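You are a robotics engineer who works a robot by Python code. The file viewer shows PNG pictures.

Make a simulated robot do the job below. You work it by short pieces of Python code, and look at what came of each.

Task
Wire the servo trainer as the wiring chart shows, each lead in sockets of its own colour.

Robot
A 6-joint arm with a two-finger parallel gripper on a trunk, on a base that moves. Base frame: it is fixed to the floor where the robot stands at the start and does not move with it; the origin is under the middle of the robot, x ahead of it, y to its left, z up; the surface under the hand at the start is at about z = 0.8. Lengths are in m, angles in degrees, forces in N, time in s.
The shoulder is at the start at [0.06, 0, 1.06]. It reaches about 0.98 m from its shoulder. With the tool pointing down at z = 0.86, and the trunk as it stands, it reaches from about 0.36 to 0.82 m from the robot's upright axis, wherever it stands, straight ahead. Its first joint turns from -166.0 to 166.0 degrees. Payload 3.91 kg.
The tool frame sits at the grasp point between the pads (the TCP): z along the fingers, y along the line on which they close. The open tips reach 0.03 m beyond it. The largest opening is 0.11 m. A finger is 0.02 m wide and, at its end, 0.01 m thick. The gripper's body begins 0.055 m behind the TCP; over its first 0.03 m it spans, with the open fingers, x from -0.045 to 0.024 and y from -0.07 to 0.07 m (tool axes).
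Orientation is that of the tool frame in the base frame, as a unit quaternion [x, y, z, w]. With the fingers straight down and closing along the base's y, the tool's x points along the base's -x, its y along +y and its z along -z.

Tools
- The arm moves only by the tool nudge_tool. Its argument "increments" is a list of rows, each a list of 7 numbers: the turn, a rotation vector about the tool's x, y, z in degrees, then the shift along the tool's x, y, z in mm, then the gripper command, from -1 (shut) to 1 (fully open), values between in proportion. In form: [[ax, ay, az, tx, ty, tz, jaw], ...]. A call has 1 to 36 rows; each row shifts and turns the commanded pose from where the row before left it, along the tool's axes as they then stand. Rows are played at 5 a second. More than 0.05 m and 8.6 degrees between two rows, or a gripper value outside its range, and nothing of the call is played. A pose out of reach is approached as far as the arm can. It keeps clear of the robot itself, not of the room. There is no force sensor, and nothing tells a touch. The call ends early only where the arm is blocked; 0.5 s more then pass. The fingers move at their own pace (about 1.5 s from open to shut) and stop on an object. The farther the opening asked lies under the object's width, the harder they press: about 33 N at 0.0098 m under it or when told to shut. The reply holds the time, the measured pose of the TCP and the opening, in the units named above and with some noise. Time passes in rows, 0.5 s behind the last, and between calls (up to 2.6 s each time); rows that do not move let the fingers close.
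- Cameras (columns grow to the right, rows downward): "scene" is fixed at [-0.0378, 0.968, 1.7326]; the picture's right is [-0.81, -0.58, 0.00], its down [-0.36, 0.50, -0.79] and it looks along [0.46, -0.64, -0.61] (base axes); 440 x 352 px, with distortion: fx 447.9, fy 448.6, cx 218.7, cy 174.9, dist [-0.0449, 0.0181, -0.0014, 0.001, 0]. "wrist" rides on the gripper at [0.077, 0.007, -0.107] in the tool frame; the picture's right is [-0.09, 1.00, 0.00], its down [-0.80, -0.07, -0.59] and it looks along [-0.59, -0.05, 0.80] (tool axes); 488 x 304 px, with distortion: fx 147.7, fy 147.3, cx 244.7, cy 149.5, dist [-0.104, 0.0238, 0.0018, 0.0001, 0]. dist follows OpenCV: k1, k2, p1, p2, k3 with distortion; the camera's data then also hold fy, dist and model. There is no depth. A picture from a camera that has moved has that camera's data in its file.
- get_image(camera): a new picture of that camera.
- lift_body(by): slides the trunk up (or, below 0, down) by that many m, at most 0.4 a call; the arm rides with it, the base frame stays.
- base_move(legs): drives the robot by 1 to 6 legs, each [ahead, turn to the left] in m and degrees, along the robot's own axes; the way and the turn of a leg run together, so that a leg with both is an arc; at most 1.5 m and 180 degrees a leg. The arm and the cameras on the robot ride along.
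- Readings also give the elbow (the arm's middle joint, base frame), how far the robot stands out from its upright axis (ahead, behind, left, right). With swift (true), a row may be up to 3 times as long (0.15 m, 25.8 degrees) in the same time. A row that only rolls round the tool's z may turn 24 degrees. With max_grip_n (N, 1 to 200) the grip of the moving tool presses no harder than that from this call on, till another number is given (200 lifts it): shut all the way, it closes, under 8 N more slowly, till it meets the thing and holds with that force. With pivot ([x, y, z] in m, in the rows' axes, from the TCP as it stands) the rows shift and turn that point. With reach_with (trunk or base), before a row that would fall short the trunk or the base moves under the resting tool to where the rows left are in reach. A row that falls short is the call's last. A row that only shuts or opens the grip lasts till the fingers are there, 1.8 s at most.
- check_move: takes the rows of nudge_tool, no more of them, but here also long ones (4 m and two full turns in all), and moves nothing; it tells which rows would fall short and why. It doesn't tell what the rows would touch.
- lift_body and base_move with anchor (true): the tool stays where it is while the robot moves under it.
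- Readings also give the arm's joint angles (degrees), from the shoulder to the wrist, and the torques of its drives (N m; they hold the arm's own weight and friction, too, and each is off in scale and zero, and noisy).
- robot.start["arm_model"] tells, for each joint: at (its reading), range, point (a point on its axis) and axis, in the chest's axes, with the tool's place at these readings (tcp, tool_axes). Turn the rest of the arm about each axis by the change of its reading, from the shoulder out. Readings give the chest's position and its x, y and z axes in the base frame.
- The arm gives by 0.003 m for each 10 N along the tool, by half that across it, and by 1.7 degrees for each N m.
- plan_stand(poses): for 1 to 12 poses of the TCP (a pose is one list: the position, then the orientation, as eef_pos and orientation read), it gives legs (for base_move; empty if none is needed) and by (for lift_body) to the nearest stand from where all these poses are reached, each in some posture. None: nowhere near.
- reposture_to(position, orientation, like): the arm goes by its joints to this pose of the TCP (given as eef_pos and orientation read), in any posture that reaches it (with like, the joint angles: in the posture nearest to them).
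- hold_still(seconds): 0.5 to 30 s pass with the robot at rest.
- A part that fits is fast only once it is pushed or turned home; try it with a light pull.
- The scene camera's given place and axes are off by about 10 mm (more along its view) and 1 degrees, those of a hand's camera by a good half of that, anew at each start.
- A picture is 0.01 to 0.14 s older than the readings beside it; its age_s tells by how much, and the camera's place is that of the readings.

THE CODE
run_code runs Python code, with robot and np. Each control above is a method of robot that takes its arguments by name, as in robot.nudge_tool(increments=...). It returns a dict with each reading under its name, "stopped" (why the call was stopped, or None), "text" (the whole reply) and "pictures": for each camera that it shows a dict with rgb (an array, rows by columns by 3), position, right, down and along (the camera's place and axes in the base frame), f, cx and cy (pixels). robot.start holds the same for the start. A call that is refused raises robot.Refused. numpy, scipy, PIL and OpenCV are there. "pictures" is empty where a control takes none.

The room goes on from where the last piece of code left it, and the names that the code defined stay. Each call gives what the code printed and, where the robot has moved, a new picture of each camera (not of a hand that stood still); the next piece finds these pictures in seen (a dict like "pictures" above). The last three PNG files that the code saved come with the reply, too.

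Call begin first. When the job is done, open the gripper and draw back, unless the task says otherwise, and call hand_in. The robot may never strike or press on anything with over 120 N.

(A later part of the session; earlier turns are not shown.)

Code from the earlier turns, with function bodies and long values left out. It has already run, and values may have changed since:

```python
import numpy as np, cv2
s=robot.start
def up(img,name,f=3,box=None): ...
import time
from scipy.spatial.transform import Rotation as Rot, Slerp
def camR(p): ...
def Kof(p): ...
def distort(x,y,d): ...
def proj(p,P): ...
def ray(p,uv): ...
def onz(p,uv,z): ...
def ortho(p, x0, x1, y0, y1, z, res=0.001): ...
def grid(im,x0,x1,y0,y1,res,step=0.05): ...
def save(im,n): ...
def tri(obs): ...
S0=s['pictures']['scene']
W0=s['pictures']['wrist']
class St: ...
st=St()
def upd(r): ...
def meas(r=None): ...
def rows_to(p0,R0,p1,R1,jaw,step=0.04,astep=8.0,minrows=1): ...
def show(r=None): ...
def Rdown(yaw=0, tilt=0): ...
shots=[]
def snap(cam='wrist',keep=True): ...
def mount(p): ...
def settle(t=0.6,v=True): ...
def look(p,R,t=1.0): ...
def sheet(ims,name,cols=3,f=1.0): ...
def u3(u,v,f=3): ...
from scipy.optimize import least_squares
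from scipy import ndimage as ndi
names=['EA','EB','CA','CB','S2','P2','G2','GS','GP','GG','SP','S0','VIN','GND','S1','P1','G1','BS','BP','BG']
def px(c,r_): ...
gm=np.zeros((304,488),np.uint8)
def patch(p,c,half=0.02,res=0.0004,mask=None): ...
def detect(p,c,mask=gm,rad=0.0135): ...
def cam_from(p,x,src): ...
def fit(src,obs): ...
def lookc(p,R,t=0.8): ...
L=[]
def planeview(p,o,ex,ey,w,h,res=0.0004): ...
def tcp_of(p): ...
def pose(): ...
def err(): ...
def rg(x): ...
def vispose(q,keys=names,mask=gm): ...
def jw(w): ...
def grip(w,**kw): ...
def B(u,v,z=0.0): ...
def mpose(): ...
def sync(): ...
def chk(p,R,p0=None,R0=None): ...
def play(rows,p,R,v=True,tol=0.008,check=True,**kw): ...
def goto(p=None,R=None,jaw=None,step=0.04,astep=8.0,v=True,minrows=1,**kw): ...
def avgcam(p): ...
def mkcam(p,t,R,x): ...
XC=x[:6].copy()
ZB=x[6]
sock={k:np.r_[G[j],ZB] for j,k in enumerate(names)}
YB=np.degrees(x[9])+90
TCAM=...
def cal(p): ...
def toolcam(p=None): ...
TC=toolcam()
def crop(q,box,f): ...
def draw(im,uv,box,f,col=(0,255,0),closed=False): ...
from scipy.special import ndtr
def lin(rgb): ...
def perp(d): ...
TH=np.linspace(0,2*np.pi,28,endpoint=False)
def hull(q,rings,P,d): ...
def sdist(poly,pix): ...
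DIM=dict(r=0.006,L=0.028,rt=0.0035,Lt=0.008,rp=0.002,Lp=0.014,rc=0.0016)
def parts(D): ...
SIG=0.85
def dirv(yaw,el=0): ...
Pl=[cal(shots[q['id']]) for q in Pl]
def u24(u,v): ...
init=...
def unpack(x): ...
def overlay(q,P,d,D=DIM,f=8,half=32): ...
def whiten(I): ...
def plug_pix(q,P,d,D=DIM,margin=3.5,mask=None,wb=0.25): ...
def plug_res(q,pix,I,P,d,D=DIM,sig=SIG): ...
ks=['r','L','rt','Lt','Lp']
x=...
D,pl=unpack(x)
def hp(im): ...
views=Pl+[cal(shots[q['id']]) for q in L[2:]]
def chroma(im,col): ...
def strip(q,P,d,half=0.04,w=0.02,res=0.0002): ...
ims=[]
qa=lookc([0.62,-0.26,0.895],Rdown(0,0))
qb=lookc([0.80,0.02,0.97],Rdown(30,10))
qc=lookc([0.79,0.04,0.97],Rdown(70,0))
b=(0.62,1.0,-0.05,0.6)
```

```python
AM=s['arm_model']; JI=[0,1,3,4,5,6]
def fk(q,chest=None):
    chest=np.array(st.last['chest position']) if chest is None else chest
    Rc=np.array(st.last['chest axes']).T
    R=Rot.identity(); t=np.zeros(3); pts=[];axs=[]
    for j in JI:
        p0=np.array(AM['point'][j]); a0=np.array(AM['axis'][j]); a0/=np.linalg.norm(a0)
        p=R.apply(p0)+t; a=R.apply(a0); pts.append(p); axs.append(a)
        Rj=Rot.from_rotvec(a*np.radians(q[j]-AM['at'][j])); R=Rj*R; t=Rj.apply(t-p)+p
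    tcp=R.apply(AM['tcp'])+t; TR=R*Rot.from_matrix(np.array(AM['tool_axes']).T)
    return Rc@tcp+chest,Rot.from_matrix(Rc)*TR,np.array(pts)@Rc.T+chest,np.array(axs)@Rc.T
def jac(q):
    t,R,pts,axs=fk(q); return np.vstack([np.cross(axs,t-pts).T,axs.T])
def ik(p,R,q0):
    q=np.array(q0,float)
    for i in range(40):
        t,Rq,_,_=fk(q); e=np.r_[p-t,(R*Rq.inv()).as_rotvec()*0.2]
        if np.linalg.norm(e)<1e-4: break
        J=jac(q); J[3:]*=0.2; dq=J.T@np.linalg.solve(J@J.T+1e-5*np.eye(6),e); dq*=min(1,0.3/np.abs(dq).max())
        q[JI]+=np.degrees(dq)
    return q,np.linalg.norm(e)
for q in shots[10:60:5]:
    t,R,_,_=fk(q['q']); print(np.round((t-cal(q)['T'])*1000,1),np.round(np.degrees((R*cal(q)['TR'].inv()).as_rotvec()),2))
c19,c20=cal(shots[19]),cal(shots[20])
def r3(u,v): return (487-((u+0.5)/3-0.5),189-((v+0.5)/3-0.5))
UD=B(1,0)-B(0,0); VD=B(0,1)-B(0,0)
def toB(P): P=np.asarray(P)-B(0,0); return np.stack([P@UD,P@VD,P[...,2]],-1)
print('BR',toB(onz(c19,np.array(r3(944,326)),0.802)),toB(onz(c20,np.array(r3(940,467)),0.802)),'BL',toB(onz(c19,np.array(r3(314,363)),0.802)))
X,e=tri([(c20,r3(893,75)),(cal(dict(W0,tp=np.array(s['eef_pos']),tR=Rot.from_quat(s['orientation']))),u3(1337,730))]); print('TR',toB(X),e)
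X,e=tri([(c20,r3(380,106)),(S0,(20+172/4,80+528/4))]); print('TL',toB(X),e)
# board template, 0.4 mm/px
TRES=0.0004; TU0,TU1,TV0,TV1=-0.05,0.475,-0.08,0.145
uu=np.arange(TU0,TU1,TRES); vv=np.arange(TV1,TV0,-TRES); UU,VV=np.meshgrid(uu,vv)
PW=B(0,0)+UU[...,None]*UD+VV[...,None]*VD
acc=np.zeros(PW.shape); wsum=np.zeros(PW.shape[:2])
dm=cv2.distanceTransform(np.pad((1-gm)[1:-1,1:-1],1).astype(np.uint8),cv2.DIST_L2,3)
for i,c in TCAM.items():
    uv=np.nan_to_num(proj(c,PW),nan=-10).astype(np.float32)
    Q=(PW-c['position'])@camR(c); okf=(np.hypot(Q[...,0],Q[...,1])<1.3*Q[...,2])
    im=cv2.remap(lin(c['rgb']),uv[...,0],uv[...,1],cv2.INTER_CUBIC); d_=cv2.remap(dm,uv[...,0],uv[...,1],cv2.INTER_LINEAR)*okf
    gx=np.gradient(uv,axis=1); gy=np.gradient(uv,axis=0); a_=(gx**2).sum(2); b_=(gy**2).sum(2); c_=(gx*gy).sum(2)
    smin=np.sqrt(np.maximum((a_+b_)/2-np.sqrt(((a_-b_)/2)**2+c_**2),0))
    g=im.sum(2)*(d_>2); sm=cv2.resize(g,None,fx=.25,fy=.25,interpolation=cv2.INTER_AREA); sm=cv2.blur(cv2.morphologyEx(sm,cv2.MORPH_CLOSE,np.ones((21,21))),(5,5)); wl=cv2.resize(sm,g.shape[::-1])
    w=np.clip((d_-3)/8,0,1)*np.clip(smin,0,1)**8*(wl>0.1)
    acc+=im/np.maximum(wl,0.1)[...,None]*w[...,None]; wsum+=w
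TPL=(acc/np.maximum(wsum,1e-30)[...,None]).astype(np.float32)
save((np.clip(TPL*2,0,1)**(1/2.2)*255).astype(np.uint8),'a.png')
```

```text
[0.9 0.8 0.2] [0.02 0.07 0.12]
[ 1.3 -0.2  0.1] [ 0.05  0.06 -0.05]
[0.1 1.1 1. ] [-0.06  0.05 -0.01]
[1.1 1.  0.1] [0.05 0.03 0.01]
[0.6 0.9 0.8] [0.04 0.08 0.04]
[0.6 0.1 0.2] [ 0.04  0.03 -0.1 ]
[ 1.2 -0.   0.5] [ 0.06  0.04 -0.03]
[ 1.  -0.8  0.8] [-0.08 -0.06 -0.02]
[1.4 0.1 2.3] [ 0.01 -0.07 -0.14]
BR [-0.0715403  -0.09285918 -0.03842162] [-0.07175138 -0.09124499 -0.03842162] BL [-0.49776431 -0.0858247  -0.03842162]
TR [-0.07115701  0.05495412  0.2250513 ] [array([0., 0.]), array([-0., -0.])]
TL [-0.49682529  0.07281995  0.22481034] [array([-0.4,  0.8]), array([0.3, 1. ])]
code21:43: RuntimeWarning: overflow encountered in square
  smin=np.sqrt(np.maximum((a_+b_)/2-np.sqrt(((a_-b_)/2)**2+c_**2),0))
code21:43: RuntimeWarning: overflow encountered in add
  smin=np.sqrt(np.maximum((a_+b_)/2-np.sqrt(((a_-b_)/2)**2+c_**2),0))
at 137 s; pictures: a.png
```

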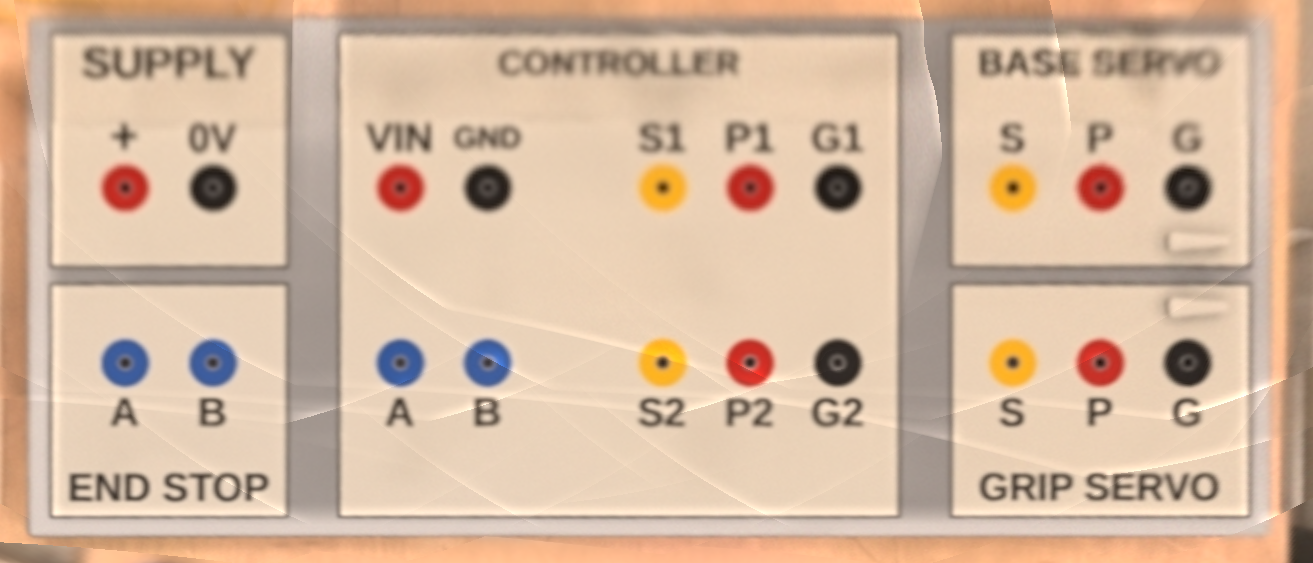

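```python
import warnings; warnings.filterwarnings('ignore')
g0=TPL.sum(2); bl=cv2.GaussianBlur(g0,(0,0),1)
panel=np.zeros(g0.shape,np.uint8)
for a in [(55,38,284,262),(55,288,284,512),(343,38,896,512),(956,38,1247,262),(956,288,1247,512)]: panel[a[1]:a[3],a[0]:a[2]]=1
wm=cv2.erode(((bl>0.85*np.median(bl[panel>0]))&(panel>0)&(TPL[...,2]>0.7*np.median(TPL[...,2][panel>0]))).astype(np.uint8),np.ones((5,5)))
acc[:]=0; wsum[:]=0
for i,c in TCAM.items():
    uv=np.clip(np.nan_to_num(proj(c,PW),nan=-10),-1e3,2e3).astype(np.float32)
    Q=(PW-c['position'])@camR(c); okf=(np.hypot(Q[...,0],Q[...,1])<1.3*Q[...,2])
    im=cv2.remap(lin(c['rgb']),uv[...,0],uv[...,1],cv2.INTER_CUBIC); d_=cv2.remap(dm,uv[...,0],uv[...,1],cv2.INTER_LINEAR)*okf
    gx=np.gradient(uv,axis=1); gy=np.gradient(uv,axis=0); a_=(gx**2).sum(2); b_=(gy**2).sum(2); c_=(gx*gy).sum(2)
    smin=np.sqrt(np.maximum((a_+b_)/2-np.sqrt(((a_-b_)/2)**2+c_**2),0))
    m=(wm*(d_>3)).astype(np.float32); den=cv2.GaussianBlur(m,(0,0),22); wl=cv2.GaussianBlur(im.sum(2)*m,(0,0),22)/np.maximum(den,1e-4)
    w=np.clip((d_-3)/8,0,1)*np.clip(np.nan_to_num(smin),0,1).astype(float)**8*np.clip(den/0.05-0.1,0,1)*okf
    acc+=im/np.maximum(wl,0.05)[...,None]*w[...,None]; wsum+=w
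TPL=(acc/np.maximum(wsum,1e-30)[...,None]).astype(np.float32)
def t2w(c,r_): return B(TU0+c*TRES,TV1-r_*TRES)
FEAT=[(sock[k],0.0125,0.0125) for k in names]
for k in names:
    b_=toB(sock[k]); FEAT.append((B(b_[0],b_[1]+(0.020 if b_[1]>0.03 else -0.020)),0.013,0.008))
for c in (105,165,230,525,590,655,715,1000,1065,1130,1195): FEAT.append((t2w(c,63),0.013,0.009))
for c in (95,170,240,1005,1065,1130,1195): FEAT.append((t2w(c,488),0.013,0.009))
for c in (51,288,339,900,951,1251):
    for r_ in (34,517): FEAT.append((t2w(c,r_),0.006,0.006) if False else (t2w(c,r_),0.008,0.006))
for c in (288,951,51): FEAT.append((t2w(c,275),0.008,0.012))
_X,_Y=np.meshgrid(np.arange(488.),np.arange(200.))
_c=dict(TC); _c['position']=np.zeros(3); _c['right'],_c['down'],_c['along']=np.eye(3)
RAYS=ray(_c,np.stack([_X,_Y],-1))
TPB=cv2.GaussianBlur(TPL,(0,0),0.8)
def render(c):
    v=RAYS@camR(c).T; t=(ZB-c['position'][2])/np.minimum(v[...,2],-1e-3); b_=toB(c['position']+v*t[...,None])
    im=cv2.remap(TPB,((b_[...,0]-TU0)/TRES).astype(np.float32),((TV1-b_[...,1])/TRES).astype(np.float32),cv2.INTER_LINEAR)
    return cv2.GaussianBlur(im,(0,0),0.55),b_
def gmask(w):
    m=np.zeros((304,488),np.uint8)
    cv2.fillPoly(m,[np.array([[0,304],[50,270],[112,195],[125,170],[300,161],[350,159],[365,172],[372,200],[430,270],[440,304]])],1)
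    for sg in (-1,1):
        for t_,z0,z1 in ((0.01,0.0,0.03),(0.016,-0.05,0.0)):
            pts=[[x_,sg*(w/2+y_),z_] for x_ in (-.01,.01) for y_ in (0,t_) for z_ in (z0,z1)]
            cv2.fillConvexPoly(m,cv2.convexHull(np.round(proj(TC,pts)).astype(np.int32)),1)
    return cv2.dilate(m,np.ones((3,3)))
def moved(c,d): return mkcam(c,c['T']+d[:3],Rot.from_rotvec(d[3:])*c['TR'],XC)
def locate(c,v=False,dbg=None):
    I=lin(c['rgb'])[:200]; gmk=gmask(c['open'])[:200]; d=np.zeros(6)
    for it in range(3):
        cc=moved(c,d); Rn,b_=render(cc); gx=np.gradient(Rn,axis=1); gy=np.gradient(Rn,axis=0); ob=[]
        for P,hu,hv in FEAT:
            if ((P-cc['position'])@cc['along'])<0.55*np.linalg.norm(P-cc['position']): continue
            uv=proj(cc,P)
            if not(3<uv[0]<484 and 3<uv[1]<175): continue
            x0,x1,y0,y1=max(int(uv[0])-32,0),min(int(uv[0])+33,488),max(int(uv[1])-32,0),min(int(uv[1])+33,200); pb=toB(P)
            sl=np.s_[y0:y1,x0:x1]; m=(np.abs(b_[sl][...,0]-pb[0])<hu)&(np.abs(b_[sl][...,1]-pb[1])<hv); n0=m.sum(); m&=gmk[sl]==0
            if m.sum()<30 or m.sum()<0.75*n0: continue
            yy,xx=np.nonzero(m); yy=yy+y0; xx=xx+x0; T_=Rn[yy,xx]; sh=np.zeros(2)
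            for k in range(5 if it==0 else 3):
                J=cv2.remap(I,(xx+sh[0]).astype(np.float32)[None],(yy+sh[1]).astype(np.float32)[None],cv2.INTER_CUBIC,borderMode=cv2.BORDER_REPLICATE)[0]
                J=J*(T_.mean(0)/J.mean(0))
                A_=np.c_[gx[yy,xx].ravel(),gy[yy,xx].ravel(),(T_-T_.mean(0)).ravel(),(T_*(xx-xx.mean())[:,None]).ravel()/10,(T_*(yy-yy.mean())[:,None]).ravel()/10]
                H=A_.T@A_+np.diag([1e-5,1e-5,1e-3,1,1]); co=np.linalg.solve(H,A_.T@(J-T_).ravel()); sh-=np.clip(co[:2]/max(1+co[2],0.5),-1,1)
            rr=(J-T_).ravel()-A_@co; q_=rr.std()/(T_-T_.mean(0)).std()
            if q_<0.33 and np.abs(sh).max()<4 and co[2]>-0.4:
                C=np.linalg.inv(H)[:2,:2]*rr.var()*6+np.eye(2)*0.08**2; ob.append((P,uv+sh,np.linalg.cholesky(np.linalg.inv(C)).T,q_))
        if len(ob)<3: 
            print('locate: few features',len(ob)); cc=dict(c); cc['n']=len(ob); return cc
        PP=np.array([o[0] for o in ob]); UV=np.array([o[1] for o in ob]); WW=np.array([o[2] for o in ob])
        o=least_squares(lambda d:np.r_[np.einsum('nij,nj->ni',WW,proj(moved(c,d),PP)-UV).ravel(),d[:3]/0.0007,d[3:]/np.radians(0.08)],d,x_scale=0.001,loss='soft_l1'); d=o.x
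    cc=moved(c,d); cc['n']=len(ob); cc['d']=d; cc['rms']=np.sqrt(((proj(cc,PP)-UV)**2).mean())
    if v: print('locate n',len(ob),'d',np.round(d[:3]*1000,2),np.round(np.degrees(d[3:]),2),'rms',round(cc['rms'],2))
    return cc
t0=time.time()
for i in (3,5,6,9,13,23,28):
    cc=locate(cal(shots[i]),True); print('   vs BA',np.round((cc['T']-TCAM[i]['T'])*1000,2))
print(time.time()-t0)
cc=locate(cal(shots[qb['id']]),True); cc=locate(cal(shots[qc['id']]),True)
```

```text
locate n 46 d [ 0.02 -0.96 -0.02] [-0.01  0.12  0.05] rms 0.07
   vs BA [ 0.25 -0.01 -0.1 ]
locate n 39 d [-0.26 -0.03 -0.64] [-0.01 -0.07 -0.05] rms 0.08
   vs BA [-0.08  0.05 -0.05]
locate n 32 d [ 0.15 -0.15 -0.14] [ 0.06 -0.05  0.06] rms 0.13
   vs BA [-0.05 -0.07 -0.02]
locate n 27 d [0.2  0.41 0.4 ] [ 0.01  0.01 -0.08] rms 0.1
   vs BA [ 0.05  0.03 -0.02]
locate n 32 d [ 0.66 -0.07  0.26] [0.02 0.31 0.1 ] rms 0.07
   vs BA [ 0.7  -0.09  0.18]
locate n 34 d [-0.88  0.24 -0.23] [ 0.02 -0.01 -0.01] rms 0.07
   vs BA [-0.05  0.01  0.04]
locate n 34 d [-0.08  0.17  0.86] [ 0.07 -0.01  0.02] rms 0.07
   vs BA [-0.03 -0.01  0.  ]
3.4259283542633057
locate n 24 d [-1.11  0.   -0.44] [ 0.05 -0.02  0.01] rms 0.07
locate n 26 d [-0.29 -0.37  0.89] [ 0.03 -0.13 -0.08] rms 0.1
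at 137 s; pictures: none, as the robot has not moved
```

```python
for uv in [(58,283),(420,283),(113,207),(366,199),(140,172),(350,164)]:
    v=ray(TC,np.array(uv,float)); t=(0.024-TC['position'][0])/v[0]; print(uv,np.round(TC['position']+t*v,4))
def boxpts(x,y,z,st_=0.012):
    g=[np.linspace(a,b,max(2,int(np.ceil((b-a)/st_))+1)) for a,b in (x,y,z)]
    return np.stack(np.meshgrid(*g,indexing='ij'),-1).reshape(-1,3)
BODY=np.vstack([boxpts((-.024,.024),(-.066,.066),(-.10,-.055)),boxpts((-.045,-.024),(-.04,.04),(-.10,-.055)),boxpts((.07,.10),(-.015,.03),(-.14,-.105)),boxpts((.04,.07),(-.01,.02),(-.135,-.12))]+
   [np.c_[0.04*np.cos(TH),0.04*np.sin(TH),np.full(len(TH),z)] for z in (-.11,-.125,-.14,-.155)])
def handpts(w): return np.vstack([boxpts((-.01,.01),sorted((sg*w/2,sg*(w/2+t_))),zz,0.01) for sg in (-1,1) for t_,zz in ((.01,(0,.03)),(.016,(-.055,0)))])
def dbox(P,lo,hi):
    d=np.maximum(np.array(lo)-P,P-np.array(hi)); return np.linalg.norm(np.maximum(d,0),axis=1)+np.minimum(d.max(1),0)
def envd(P):
    b=toB(P); c,s_=np.cos(np.radians(60)),np.sin(np.radians(60))
    l=np.c_[b[:,0],(b[:,1]+0.092)*c+(b[:,2]+0.04)*s_,-(b[:,1]+0.092)*s_+(b[:,2]+0.04)*c]
    ch=np.minimum(dbox(l,[-0.498,0,-0.006],[-0.071,0.308,0.002]),dbox(b,[-0.498,-0.092,-0.04],[-0.071,0.11,-0.035]))
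    fin=np.maximum(dbox(b,[-0.44,-0.09,-0.04],[-0.14,0.10,0.2]),np.maximum(l[:,2],((b[:,1]-0.10)*0.97+(b[:,2]+0.04)*0.25)))
    return dict(chart=np.minimum(ch,fin),table=dbox(b,[-0.56,-0.335,-0.08],[0.48,0.265,-0.04]),board=dbox(b,[-0.038,-0.069,-0.04],[0.458,0.139,0]),wall=0.268-b[:,1])
def clear(p,R,q,w):
    _,_,pts,axs=fk(q); out={}
    sph=[(pts[4]+axs[4]*a,0.038) for a in (-0.025,0,0.025)]+[(pts[4]+(pts[3]-pts[4])*a,0.042) for a in np.linspace(0.2,1,8)]+[(pts[2],0.07),((pts[2]+pts[3])/2,0.06)]+[(pts[1]+(pts[2]-pts[1])*a,0.06) for a in np.linspace(0,1,6)]
    e=envd(np.array([a for a,_ in sph])); rr=np.array([b for _,b in sph])
    e1=envd(p+R.apply(BODY)); e2=envd(p+R.apply(handpts(w)))
    for k in e: out['arm-'+k]=(e[k]-rr).min(); out['body-'+k]=e1[k].min(); out['fing-'+k]=e2[k].min()
    return out
def pathcheck(way,q0=None,w=None,p0=None,R0=None):
    q=np.array(st.last['joint angles'] if q0 is None else q0,float); w=st.last['opening'] if w is None else w
    p0=st.p if p0 is None else p0; R0=st.R if R0 is None else R0; worst={}; qs=[q]; emax=0
    for p1,R1 in way:
        p1=np.array(p1,float); rv=(R0.inv()*R1).as_rotvec(); n=max(1,int(np.ceil(max(np.linalg.norm(p1-p0)/0.02,np.linalg.norm(rv)/0.1))))
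        for i in range(1,n+1):
            p=p0+(p1-p0)*i/n; R=R0*Rot.from_rotvec(rv*i/n); q,e=ik(p,R,q); qs.append(q); emax=max(emax,e)
            for k,v in clear(p,R,q,w).items(): worst[k]=min(worst.get(k,9),v)
        p0,R0=p1,R1
    return worst,np.array(qs),emax
def report(way,**kw):
    wst,qs,e=pathcheck(way,**kw); print({k:round(float(v)*1000) for k,v in wst.items() if v<0.04},'qmin',np.round(qs.min(0)),'qmax',np.round(qs.max(0)),'min|q6|',round(np.abs(qs[:,5]).min()),'step',round(np.abs(np.diff(qs,axis=0)).max()),'ikerr',round(e,4)); return qs[-1]
LIM={'arm':0.012,'body':0.006,'fing':-0.003}
def path(way,jaw=None,step=0.04,astep=8.0,v=True,safe=True,**kw):
    if jaw is not None: st.jaw=jaw
    if safe:
        wst,qs,e=pathcheck(way,w=max(st.last['opening'],(st.jaw+1)*0.055))
        bad={k:round(v_*1000,1) for k,v_ in wst.items() if v_<LIM[k.split('-')[0]] or (k in('fing-chart','fing-wall') and v_<0.005)}
        if bad: raise RuntimeError('clearance '+str(bad))
        if np.abs(np.diff(qs,axis=0)).max()>35: raise RuntimeError('near singular '+str(np.round(qs)))
    rows=[];p0,R0=st.p,st.R
    for p1,R1 in way:
        p1=np.array(p1,float); rows+=rows_to(p0,R0,p1,R1,st.jaw,step,astep); p0,R0=p1,R1
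    if len(rows)>36:
        big=[];a0,b0=st.p,st.R
        for p1,R1 in way: big+=rows_to(a0,b0,np.array(p1,float),R1,st.jaw,0.08,16); a0,b0=np.array(p1,float),R1
        c=robot.check_move(increments=big[:36])
        if 'would fall short' in c['text']: raise RuntimeError('unreachable: '+c['text'])
    return play(rows,p0,R0,v=v,**kw)
def goto(p=None,R=None,jaw=None,step=0.04,astep=8.0,v=True,**kw):
    return path([(st.p if p is None else p,st.R if R is None else R)],jaw=jaw,step=step,astep=astep,v=v,**kw)
CORN=np.array([-0.01,0,0.03]); ZT=0.8004
Rp=Rdown(0,-60); Pt=np.array([0.42,-0.05,ZT+0.012])-Rp.apply(CORN)
way=[([0.70,-0.05,1.0],Rdown(30,0)),([0.5,-0.05,0.97],Rdown(0,-20)),(Pt+[0,0,0.06],Rp),(Pt,Rp)]
report(way)
path(way,jaw=jw(0.012))
```

```text
(58, 283) [ 0.024  -0.0489 -0.1022]
(420, 283) [ 0.024   0.0497 -0.1032]
(113, 207) [ 0.024  -0.0513 -0.0784]
(366, 199) [ 0.024   0.0521 -0.0792]
(140, 172) [ 0.024  -0.0509 -0.0572]
(350, 164) [ 0.024   0.0566 -0.0597]
{'body-table': 24, 'fing-table': 12} qmin [ -3.  28.   0.  44.  -4.  64. -67.] qmax [  6.  60.   0. 107.   0.  92.  -2.] min|q6| 64 step 7 ikerr 0.0
t 141.2 pos [ 0.441  -0.0503  0.8364] err mm [ 0.  -0.3  0.3] rot err [ 0.34  0.   -0.33] open 0.0114 q [5.3, 56.5, 0.0, 95.4, -4.1, 87.9, -2.7] stopped None
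at 141 s; pictures: scene, wrist
```

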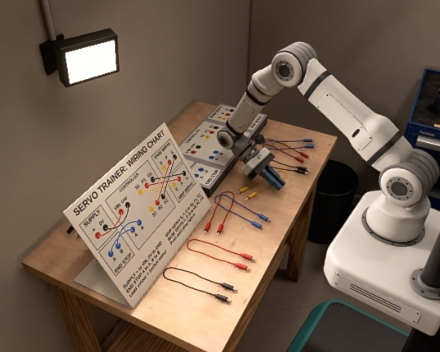

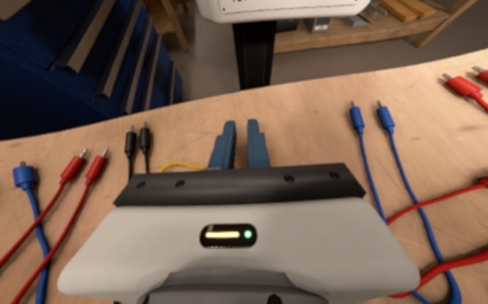

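```python
BODY=np.vstack([boxpts((-.024,.024),(-.06,.06),(-.10,-.055)),boxpts((-.045,-.024),(-.04,.04),(-.10,-.055)),boxpts((.07,.10),(-.015,.03),(-.14,-.105)),boxpts((.04,.07),(-.01,.02),(-.135,-.12))]+
   [np.c_[0.04*np.cos(TH),0.04*np.sin(TH),np.full(len(TH),z)] for z in (-.11,-.125,-.14,-.155)])
TSD=np.array([0.15,0.2,0.15,0.04,0.03,0.03])
def tau(): return np.array(st.last['joint torques'])[JI]
def force(t0,tt=None,pt=None):
    q=st.last['joint angles']; t,R,pts,axs=fk(q); pt=t if pt is None else pt
    J=np.cross(axs,pt-pts); d=(tau() if tt is None else tt)-t0
    return -np.linalg.lstsq(J/TSD[:,None],d/TSD,rcond=None)[0]
def step(dp,R=None,hold=1):
    p=st.p+np.array(dp,float); R=st.R if R is None else R
    rows=rows_to(st.p,st.R,p,R,st.jaw)+[[0,0,0,0,0,0,st.jaw]]*hold
    return play(rows,p,R,v=False,check=False,tol=0.012)
def now(keep=False):
    return cal(snap(keep=keep))
def pt(c,loc): return c['T']+c['TR'].apply(loc)
settle(0.5,v=False); step([0,0,-0.005]); t0=tau()
for i in range(14):
    step([0,0,-0.001]); c=now(); f=force(t0,pt=pt(c,CORN))
    print(i,'cmd',round((st.p+st.R.apply(CORN))[2],4),'meas',round(pt(c,CORN)[2],4),'fk',round((fk(st.last['joint angles'])[0]+fk(st.last['joint angles'])[1].apply(CORN))[2],4),np.round(f,1),np.round(tau()-t0,2))
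    if f[2]>6: break
step([0,0,0.015])
```

```text
0 cmd 0.8064 meas 0.8063 fk 0.8068 [-0.8 -0.2 -0.7] [-0.12 -0.78 -0.11  0.04  0.03  0.  ]
1 cmd 0.8054 meas 0.8046 fk 0.8058 [ 0.1 -0.3 -0.2] [-0.14 -0.34  0.27  0.07  0.04  0.  ]
2 cmd 0.8044 meas 0.8029 fk 0.8045 [-0.2 -0.2 -0.5] [-0.08 -0.4   0.04  0.03  0.06 -0.02]
3 cmd 0.8034 meas 0.802 fk 0.8029 [ 0.3 -0.2 -0.4] [ 0.13 -0.07  0.12  0.05  0.11 -0.01]
4 cmd 0.8024 meas 0.8015 fk 0.8023 [ 0.3 -0.3 -0.4] [-0.06  0.09  0.03  0.06  0.12 -0.04]
5 cmd 0.8014 meas 0.8003 fk 0.8006 [ 0.2 -0.4 -0.5] [-0.36 -0.76  0.55  0.05  0.11 -0.03]
6 cmd 0.8004 meas 0.7995 fk 0.801 [-2.   1.8  3.5] [ 0.97  0.47 -0.81 -0.35 -0.98 -0.08]
7 cmd 0.7994 meas 0.7995 fk 0.8007 [-0.2  0.1  6.8] [-0.27  2.25  0.06  0.   -1.4  -0.05]
at 147 s; pictures: scene, wrist
```

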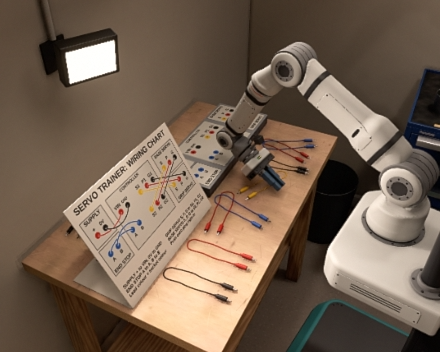

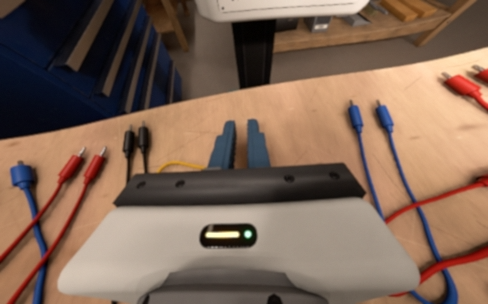

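```python
ZT=0.7999; RP=0.0062; LB=0.028; LP=0.0145
def find_plug(c,guess,dguess,col,z=None,name=None):
    z=ZT+RP if z is None else z; res=0.0004; h=0.04
    b=(guess[0]-h,guess[0]+h,guess[1]-h,guess[1]+h); im=ortho(c,*b,z,res); ch=chroma(im,col)
    gq=dict(c); gq['rgb']=gmask(c['open'])*255; valid=ortho(gq,*b,z,res)<100; valid&=im.sum(2)>0
    bg=np.median(ch[valid]); sm=cv2.GaussianBlur(ch,(0,0),4); n=im.shape[0]
    yy,xx=np.mgrid[:im.shape[0],:im.shape[1]]; near=np.hypot(yy-n/2,xx-n/2)<0.012/res
    hi=np.percentile(sm[valid&near],97); m=(ch>bg+0.5*(hi-bg))&valid; m=ndi.binary_fill_holes(m)
    # best rectangle 12 x 28 mm with clear flanks
    a0=np.arctan2(dguess[1],dguess[0]); mf=cv2.GaussianBlur(m.astype(np.float32),(0,0),1.5)
    def samp(x,S,T):
        d=np.array([np.cos(x[2]),np.sin(x[2])]); n_=np.array([-d[1],d[0]]); P=x[:2]+S[:,None]*d+T[:,None]*n_
        return ndi.map_coordinates(mf,[(b[1]-P[:,0])/res,(b[3]-P[:,1])/res],order=1)
    S,T=[a.ravel() for a in np.meshgrid(np.arange(-0.0195,0.02,0.001),np.arange(-0.00875,0.009,0.0005))]
    w=np.where((np.abs(S)<LB/2)&(np.abs(T)<0.0058),1.0,-1.0); w[(S<-LB/2)&(np.abs(T)<0.0035)]=0
    from scipy.optimize import minimize
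    best=None
    for da in (-0.3,0,0.3):
        for dx in (-0.004,0,0.004):
            for dy in (-0.004,0,0.004):
                x0=np.r_[guess[0]+dx,guess[1]+dy,a0+da]; sc=-(samp(x0,S,T)*w).sum()
                if best is None or sc<best[0]: best=(sc,x0)
    k=np.array([.001,.001,.05]); o=minimize(lambda y:-(samp(best[1]+y*k,S,T)*w).sum(),np.zeros(3),method='Nelder-Mead',options=dict(initial_simplex=np.vstack([np.zeros(3),np.eye(3)*2]),xatol=0.03,fatol=0.1))
    x=best[1]+o.x*k; d=dirv(x[2]); P=np.r_[x[:2],z]+d*LB/2; score=-o.fun/(w>0).sum()
    if name:
        im=cv2.resize(im,None,fx=2,fy=2,interpolation=cv2.INTER_CUBIC); n_=np.array([-d[1],d[0],0])
        pts=np.array([P+d*LP,P,P+n_*.006,P+n_*.006-d*LB,P-n_*.006-d*LB,P-n_*.006,P])
        cv2.polylines(im,[np.round(np.c_[(b[3]-pts[:,1]),(b[1]-pts[:,0])]/res*2+0.5).astype(np.int32)],False,(0,255,0),1,cv2.LINE_AA); save(im,name)
    print('plug front',np.round(P,4),'dir',round(np.degrees(x[2]),1),'score',round(score,2))
    return P,d
def pickpose(P,d,theta=60,back=0.015,h=0.0):
    yaw=np.degrees(np.arctan2(-d[1],-d[0])); R=Rdown(yaw,-theta)
    C=P-d*back; C[2]=ZT+h
    return C-R.apply(CORN),R
c=cal(shots[L[0]['id']]); P,d=find_plug(c,(0.443,-0.235),(-1,0.1),'red')
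p,R=pickpose(P,d,h=0.02)
path([(st.p+[0,0,0.04],st.R),(p+[0,0,0.03],R),(p,R)],jaw=jw(0.024)); settle(0.6)
c=now(); P,d=find_plug(c,(P-d*LB/2)[:2],d,'red',name='a.png')
```

```text
plug front [ 0.4319 -0.2303  0.8061] dir 168.5 score 0.88
t 149.3 pos [ 0.4657 -0.237   0.8406] err mm [-1.5  0.4 -3. ] rot err [ 0.22  0.42 -0.15] open 0.0235 q [25.3, 63.7, 0.0, 76.5, -11.9, 99.2, -8.8] stopped None
t 149.9 pos [ 0.4662 -0.2371  0.8401] err mm [-1.   0.3 -3.5] rot err [ 0.09  0.18 -0.1 ] open 0.0235 q [25.2, 63.8, 0.0, 76.5, -11.9, 99.1, -8.9] stopped None
plug front [ 0.4304 -0.2301  0.8061] dir 168.3 score 0.83
at 150 s; pictures: scene, wrist, a.png
```

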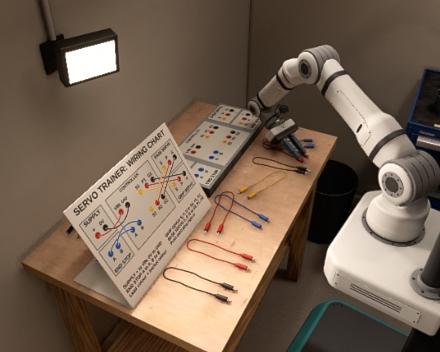

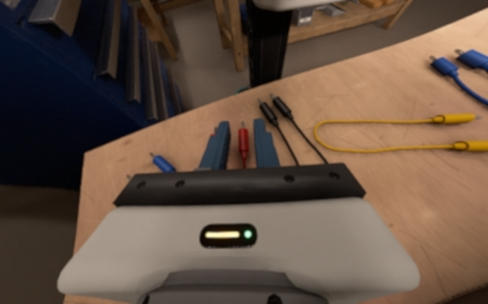

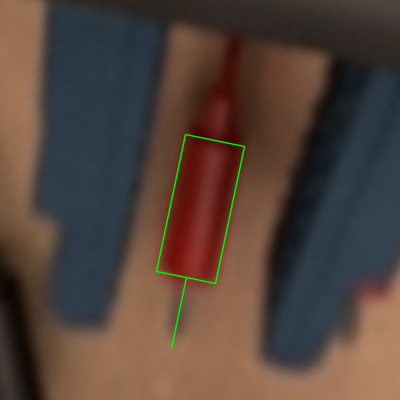

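```python
def correct(c,p,R,gain=1.0):
    dR=Rot.from_rotvec((R*c['TR'].inv()).as_rotvec()*gain)
    return step((p-c['T'])*gain,dR*st.R)
def touch(maxd=0.007,fth=1.5,loc=CORN,ds=0.0007,v=False):
    t0=tau(); step([0,0,0],hold=0); t0=(t0+tau())/2
    for i in range(int(maxd/ds)):
        step([0,0,-ds]); t,R=meas(); f=force(t0,pt=t+R.apply(loc))
        if v: print(np.round(t+R.apply(loc),4),np.round(f,1))
        if f[2]>fth: return f
    return None
def handview(c,name,box=(205,85,285,175),f=10,plug=None):
    box=np.array(box); im=crop(c,box,f)
    if plug is not None:
        for k,v in parts(DIM).items():
            if k in('body','pin'): draw(im,hull(TC,v,*plug),box,f,closed=True)
    if name: save(im,name)
    return im
DIM=dict(r=RP,L=LB,rt=0.003,Lt=0.009,rp=0.002,Lp=LP,rc=0.0018)
p,R=pickpose(P,d,h=0.008); correct(c,p,R); c=now()
p,R=pickpose(P,d,h=0.0025); correct(c,p,R); c=now(); print('corner',pt(c,CORN))
f=touch(v=True); c=now(); print(f,'corner',pt(c,CORN)); i0=handview(c,None,plug=(c['TR'].inv().apply(P-c['T']),c['TR'].inv().apply(d)))
grip(0); settle(0.5); c1=now(); print('corner',pt(c1,CORN),np.degrees((c1['TR']*R.inv()).as_rotvec()))
Ph=c1['TR'].inv().apply(P-c1['T']); dh=c1['TR'].inv().apply(d); print(Ph,dh)
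i1=handview(c1,None,plug=(Ph,dh))
goto(st.p+[0,0,0.03],step=0.015); c2=now(); i2=handview(c2,None,plug=(Ph,dh))
sheet([i0,i1,i2],'a.png',3,0.62)
```

```text
corner [ 0.44682661 -0.23406952  0.80176919]
[ 0.4478 -0.234   0.8014] [ 0.1  0.4 -0.1]
[ 0.4478 -0.2343  0.8024] [0.7 0.2 0.2]
[ 0.4474 -0.2334  0.7997] [-0.1  0.1 -0.1]
[ 0.4471 -0.2328  0.7996] [-0.4  0.4  1.2]
[ 0.4471 -0.2329  0.7996] [-0.1  0.2  1.5]
[ 0.4471 -0.2327  0.7997] [-0.7 -1.4  5. ]
[-0.70125334 -1.43145022  5.02547759] corner [ 0.44672578 -0.23318564  0.79942558]
t 155.7 pos [ 0.4676 -0.2372  0.8232] err mm [-0.5  1.4 -1.4] rot err [ 0.15  0.41 -0.3 ] open 0.0109 q [25.3, 66.0, 0.0, 74.8, -11.6, 98.6, -8.5] stopped None
corner [ 0.44737108 -0.23322486  0.79987192] [ 0.08807357  0.16712142 -0.28955234]
[ 0.0039862  -0.00045684  0.04187733] [ 0.49724899 -0.00505505  0.86759316]
t 156.5 pos [ 0.4681 -0.2385  0.8519] err mm [-0.   0.1 -2.7] rot err [ 0.27  0.4  -0.1 ] open 0.0109 q [25.3, 62.7, 0.0, 76.6, -11.5, 99.9, -8.9] stopped None
at 157 s; pictures: scene, wrist, a.png
```

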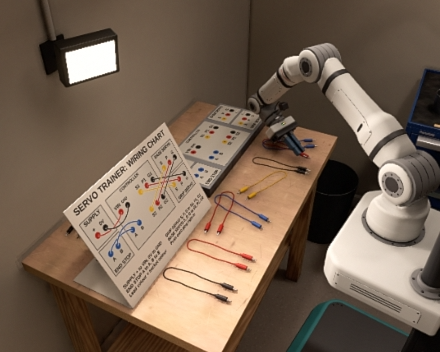

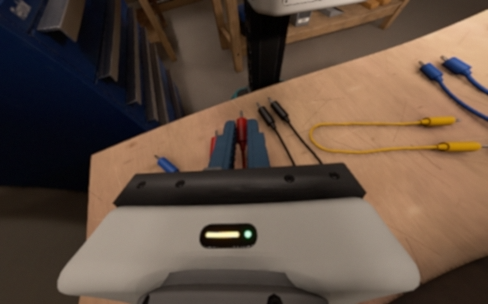

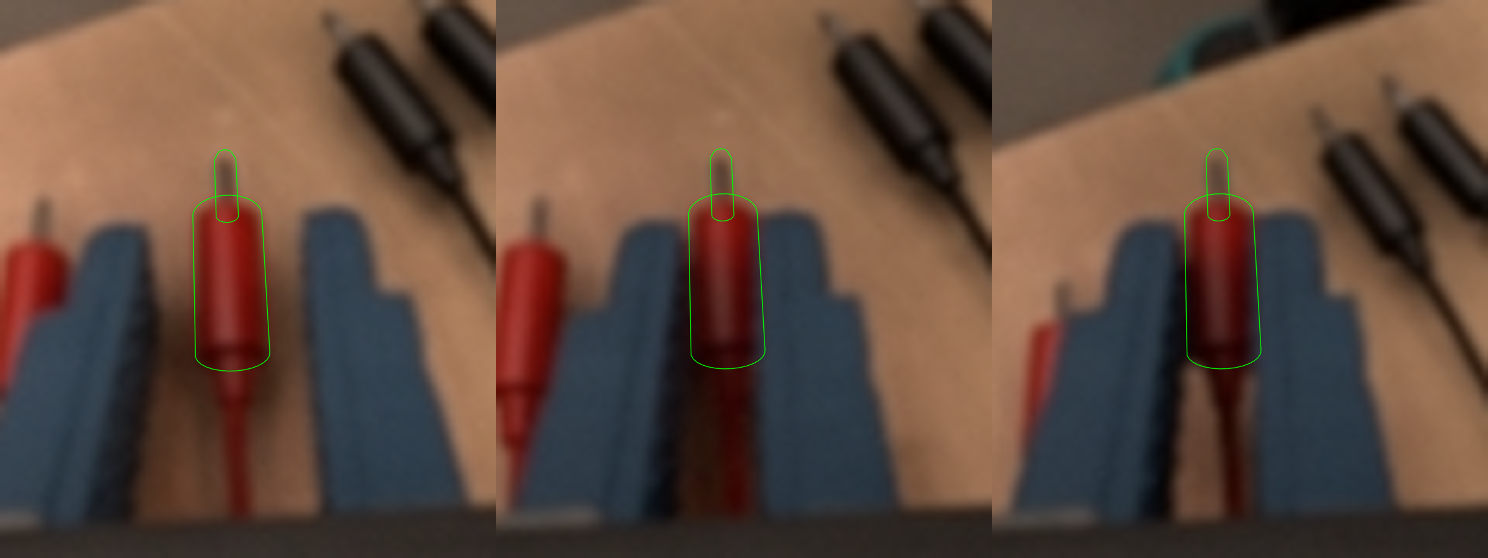

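```python
def scene(name=None,box=(150,70,350,230),f=5):
    sc=snap('scene'); im=crop(sc,box,f)
    if name: save(im,name)
    return im
goto([0.44,-0.225,0.93],step=0.015); a=scene(f=3.6)
goto([0.42,-0.20,1.03],Rdown(0,-30),step=0.015,astep=4); b_=scene(f=3.6)
sheet([a,b_],'a.png',2)
```

```text
t 158.4 pos [ 0.4409 -0.2241  0.93  ] err mm [0.9 0.9 0. ] rot err [ 0.18  0.15 -0.2 ] open 0.0109 q [25.3, 51.5, 0.0, 86.2, -11.6, 101.4, -9.2] stopped None
t 161.1 pos [ 0.4217 -0.2006  1.027 ] err mm [ 1.7 -0.6 -3. ] rot err [ 0.38  0.27 -0.34] open 0.0109 q [23.5, 23.8, 0.0, 105.6, -11.3, 79.1, -18.3] stopped None
at 161 s; pictures: scene, wrist, a.png
```

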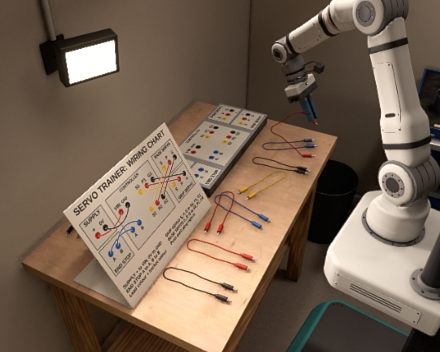

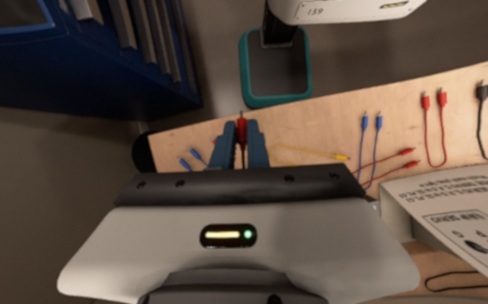

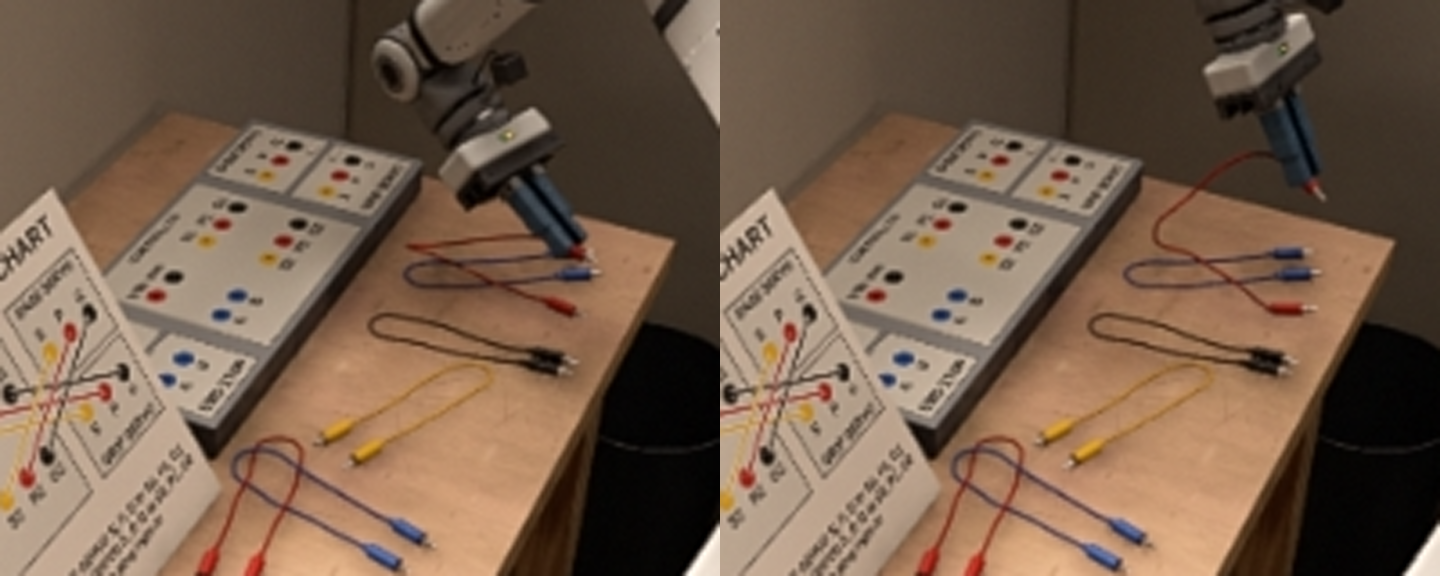

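```python
H=dict(P=np.array([Ph[0],-0.0002,Ph[2]]),d=np.array([dh[0],0,dh[2]])/np.hypot(dh[0],dh[2]))
def tipl(): return H['P']+H['d']*LP
def inspose(k,h,yaw=None):
    yaw=YB if yaw is None else yaw
    R=Rdown(yaw,np.degrees(np.arctan2(H['d'][0],H['d'][2])))
    S_=sock[k] if isinstance(k,str) else np.array(k)
    return S_+[0,0,h]-R.apply(tipl()),R
p,R=inspose('P1',0.025)
way=[([0.55,-0.13,1.02],Rdown(YB,5)),(p+[-0.03,0.02,0.06],R),(p,R)]
report(way)
path(way,step=0.02,astep=5); settle(0.6)
def aim(k,v=True,keep=False):
    c=locate(now(keep),v=False); tp=pt(c,tipl()); e=tp-sock[k]
    if v: print('tip-sock u,v,z mm',np.round([e@UD*1000,e@VD*1000,e[2]*1000],2),'n',c['n'],'rms',round(c.get('rms',0),2),'axis',np.round(np.degrees(c['TR'].apply(H['d'])[:2]),1))
    return c,e
c,e=aim('P1'); sheet([handview(c,None,f=7),handview(c,None,f=7,plug=(H['P'],H['d']))],'a.png',2); scene('b.png')
```

```text
{} qmin [ 15.  20.   0.  85. -11.  25. -51.] qmax [ 24.  46.   0. 108.  31.  79. -18.] min|q6| 25 step 4 ikerr 0.0
t 167.2 pos [ 0.7548 -0.1601  0.9145] err mm [ 0.4  0.3 -3.7] rot err [ 0.09  0.08 -0.16] open 0.0109 q [16.4, 46.6, 0.0, 84.4, 30.2, 24.8, -49.9] stopped None
t 167.8 pos [ 0.7548 -0.1598  0.9148] err mm [ 0.4  0.6 -3.4] rot err [ 0.08  0.19 -0.16] open 0.0109 q [16.4, 46.5, 0.0, 84.5, 30.2, 24.8, -49.9] stopped None
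tip-sock u,v,z mm [-0.66  1.38 21.64] n 39 rms 0.12 axis [-0.1  0.1]
at 168 s; pictures: scene, wrist, a.png, b.png
```

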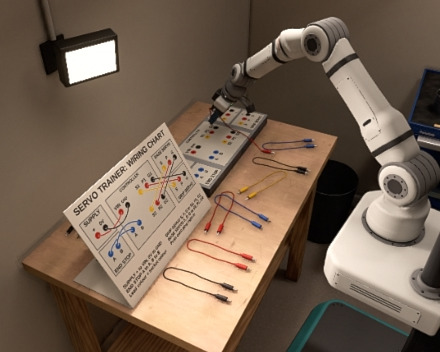

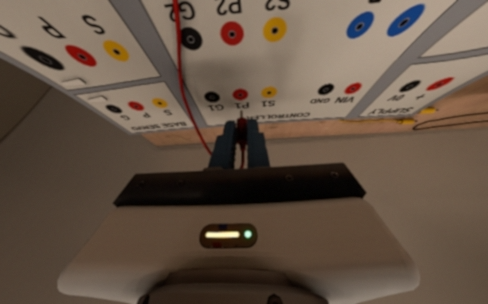

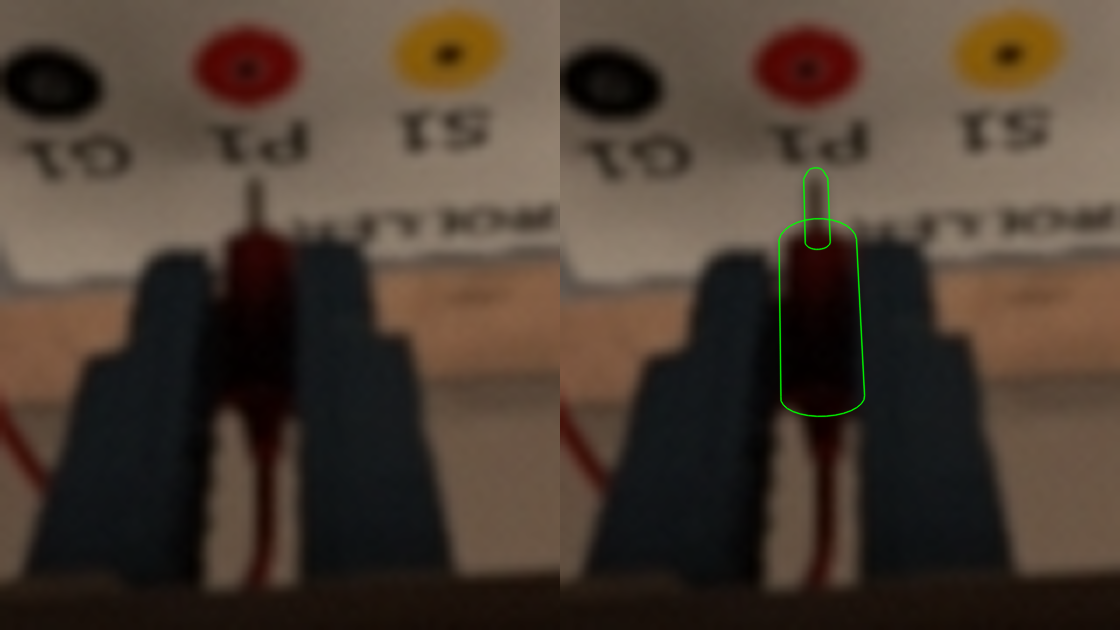

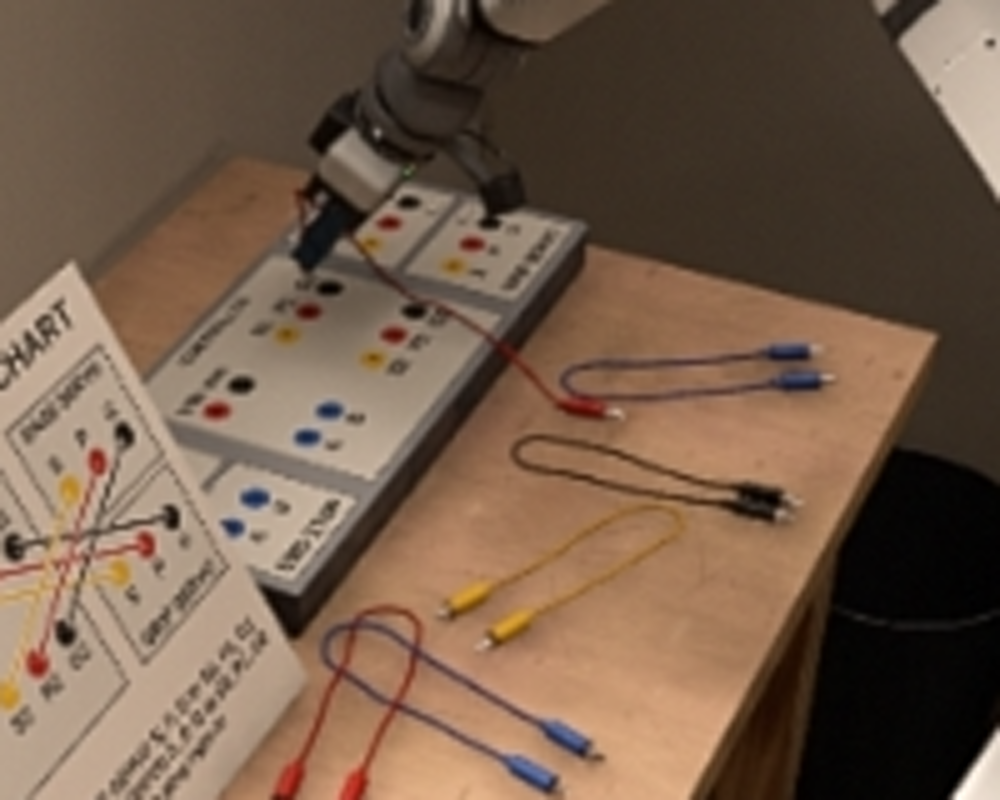

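```python
def center(k,h,tol=0.0003,n=5,v=True):
    for i in range(n):
        c,e=aim(k,v=v)
        if np.hypot(e[0],e[1])<tol and abs(e[2]-h)<0.0012: break
        step(-(e-[0,0,h]),hold=2)
    else: c,e=aim(k,v=v)
    return c,e
c,e=center('P1',0.008,tol=0.0008,n=2); c,e=center('P1',0.002)
ims=[handview(c,None,box=(215,90,270,160),f=6)]
t0=tau(); step([0,0,0],hold=0); t0=(t0+tau())/2
for i in range(8):
    step([0,0,-0.001]); c,e=aim('P1'); f=force(t0,pt=pt(c,tipl())); print('    F',np.round([f@UD,f@VD,f[2]],1))
    if i%3==1: ims.append(handview(c,None,box=(215,90,270,160),f=6))
    if f[2]>6: break
sheet(ims+[handview(c,None,box=(215,90,270,160),f=6)],'a.png',4)
```

```text
tip-sock u,v,z mm [-0.66  1.38 21.64] n 39 rms 0.12 axis [-0.1  0.1]
tip-sock u,v,z mm [ 0.04 -1.8   9.15] n 34 rms 0.1 axis [-0.2  0.1]
tip-sock u,v,z mm [0.82 1.06 7.88] n 34 rms 0.12 axis [-0.1  0.1]
tip-sock u,v,z mm [0.83 1.06 7.88] n 34 rms 0.12 axis [-0.1  0.1]
tip-sock u,v,z mm [-0.13  0.73  2.44] n 32 rms 0.11 axis [-0.1  0.1]
tip-sock u,v,z mm [0.36 0.02 2.22] n 31 rms 0.13 axis [-0.1  0.1]
tip-sock u,v,z mm [0.33 0.02 2.22] n 31 rms 0.15 axis [-0.1  0.1]
tip-sock u,v,z mm [0.31 0.03 2.23] n 31 rms 0.15 axis [-0.1  0.1]
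tip-sock u,v,z mm [0.34 0.23 0.72] n 30 rms 0.12 axis [-0.1  0.1]
tip-sock u,v,z mm [ 0.42  0.48 -0.68] n 29 rms 0.1 axis [-0.1  0.1]
    F [-0.  -0.2 -0.1]
tip-sock u,v,z mm [ 0.27  0.22 -1.24] n 34 rms 0.11 axis [-0.1  0.1]
    F [ 0.1 -0.8  0.7]
tip-sock u,v,z mm [-0.81 -0.12 -2.37] n 32 rms 0.11 axis [-0.1  0.1]
    F [-0.1 -0.8  0.7]
tip-sock u,v,z mm [-0.75 -0.14 -2.5 ] n 34 rms 0.11 axis [-0.1  0.1]
    F [0.  0.2 0.1]
tip-sock u,v,z mm [ 0.29  0.6  -3.92] n 30 rms 0.13 axis [-0.1  0.1]
    F [-0.3 -0.2  0.4]
tip-sock u,v,z mm [-0.03  0.66 -4.67] n 32 rms 0.12 axis [-0.1  0.1]
    F [-0.7  0.9  0.2]
tip-sock u,v,z mm [-0.05  0.61 -5.35] n 33 rms 0.13 axis [0. 0.]
    F [1.6 0.4 1.3]
tip-sock u,v,z mm [-0.09  0.6  -5.86] n 32 rms 0.1 axis [ 0.1 -0.1]
    F [ 2.5 -0.   3.7]
at 178 s; pictures: scene, wrist, a.png
```

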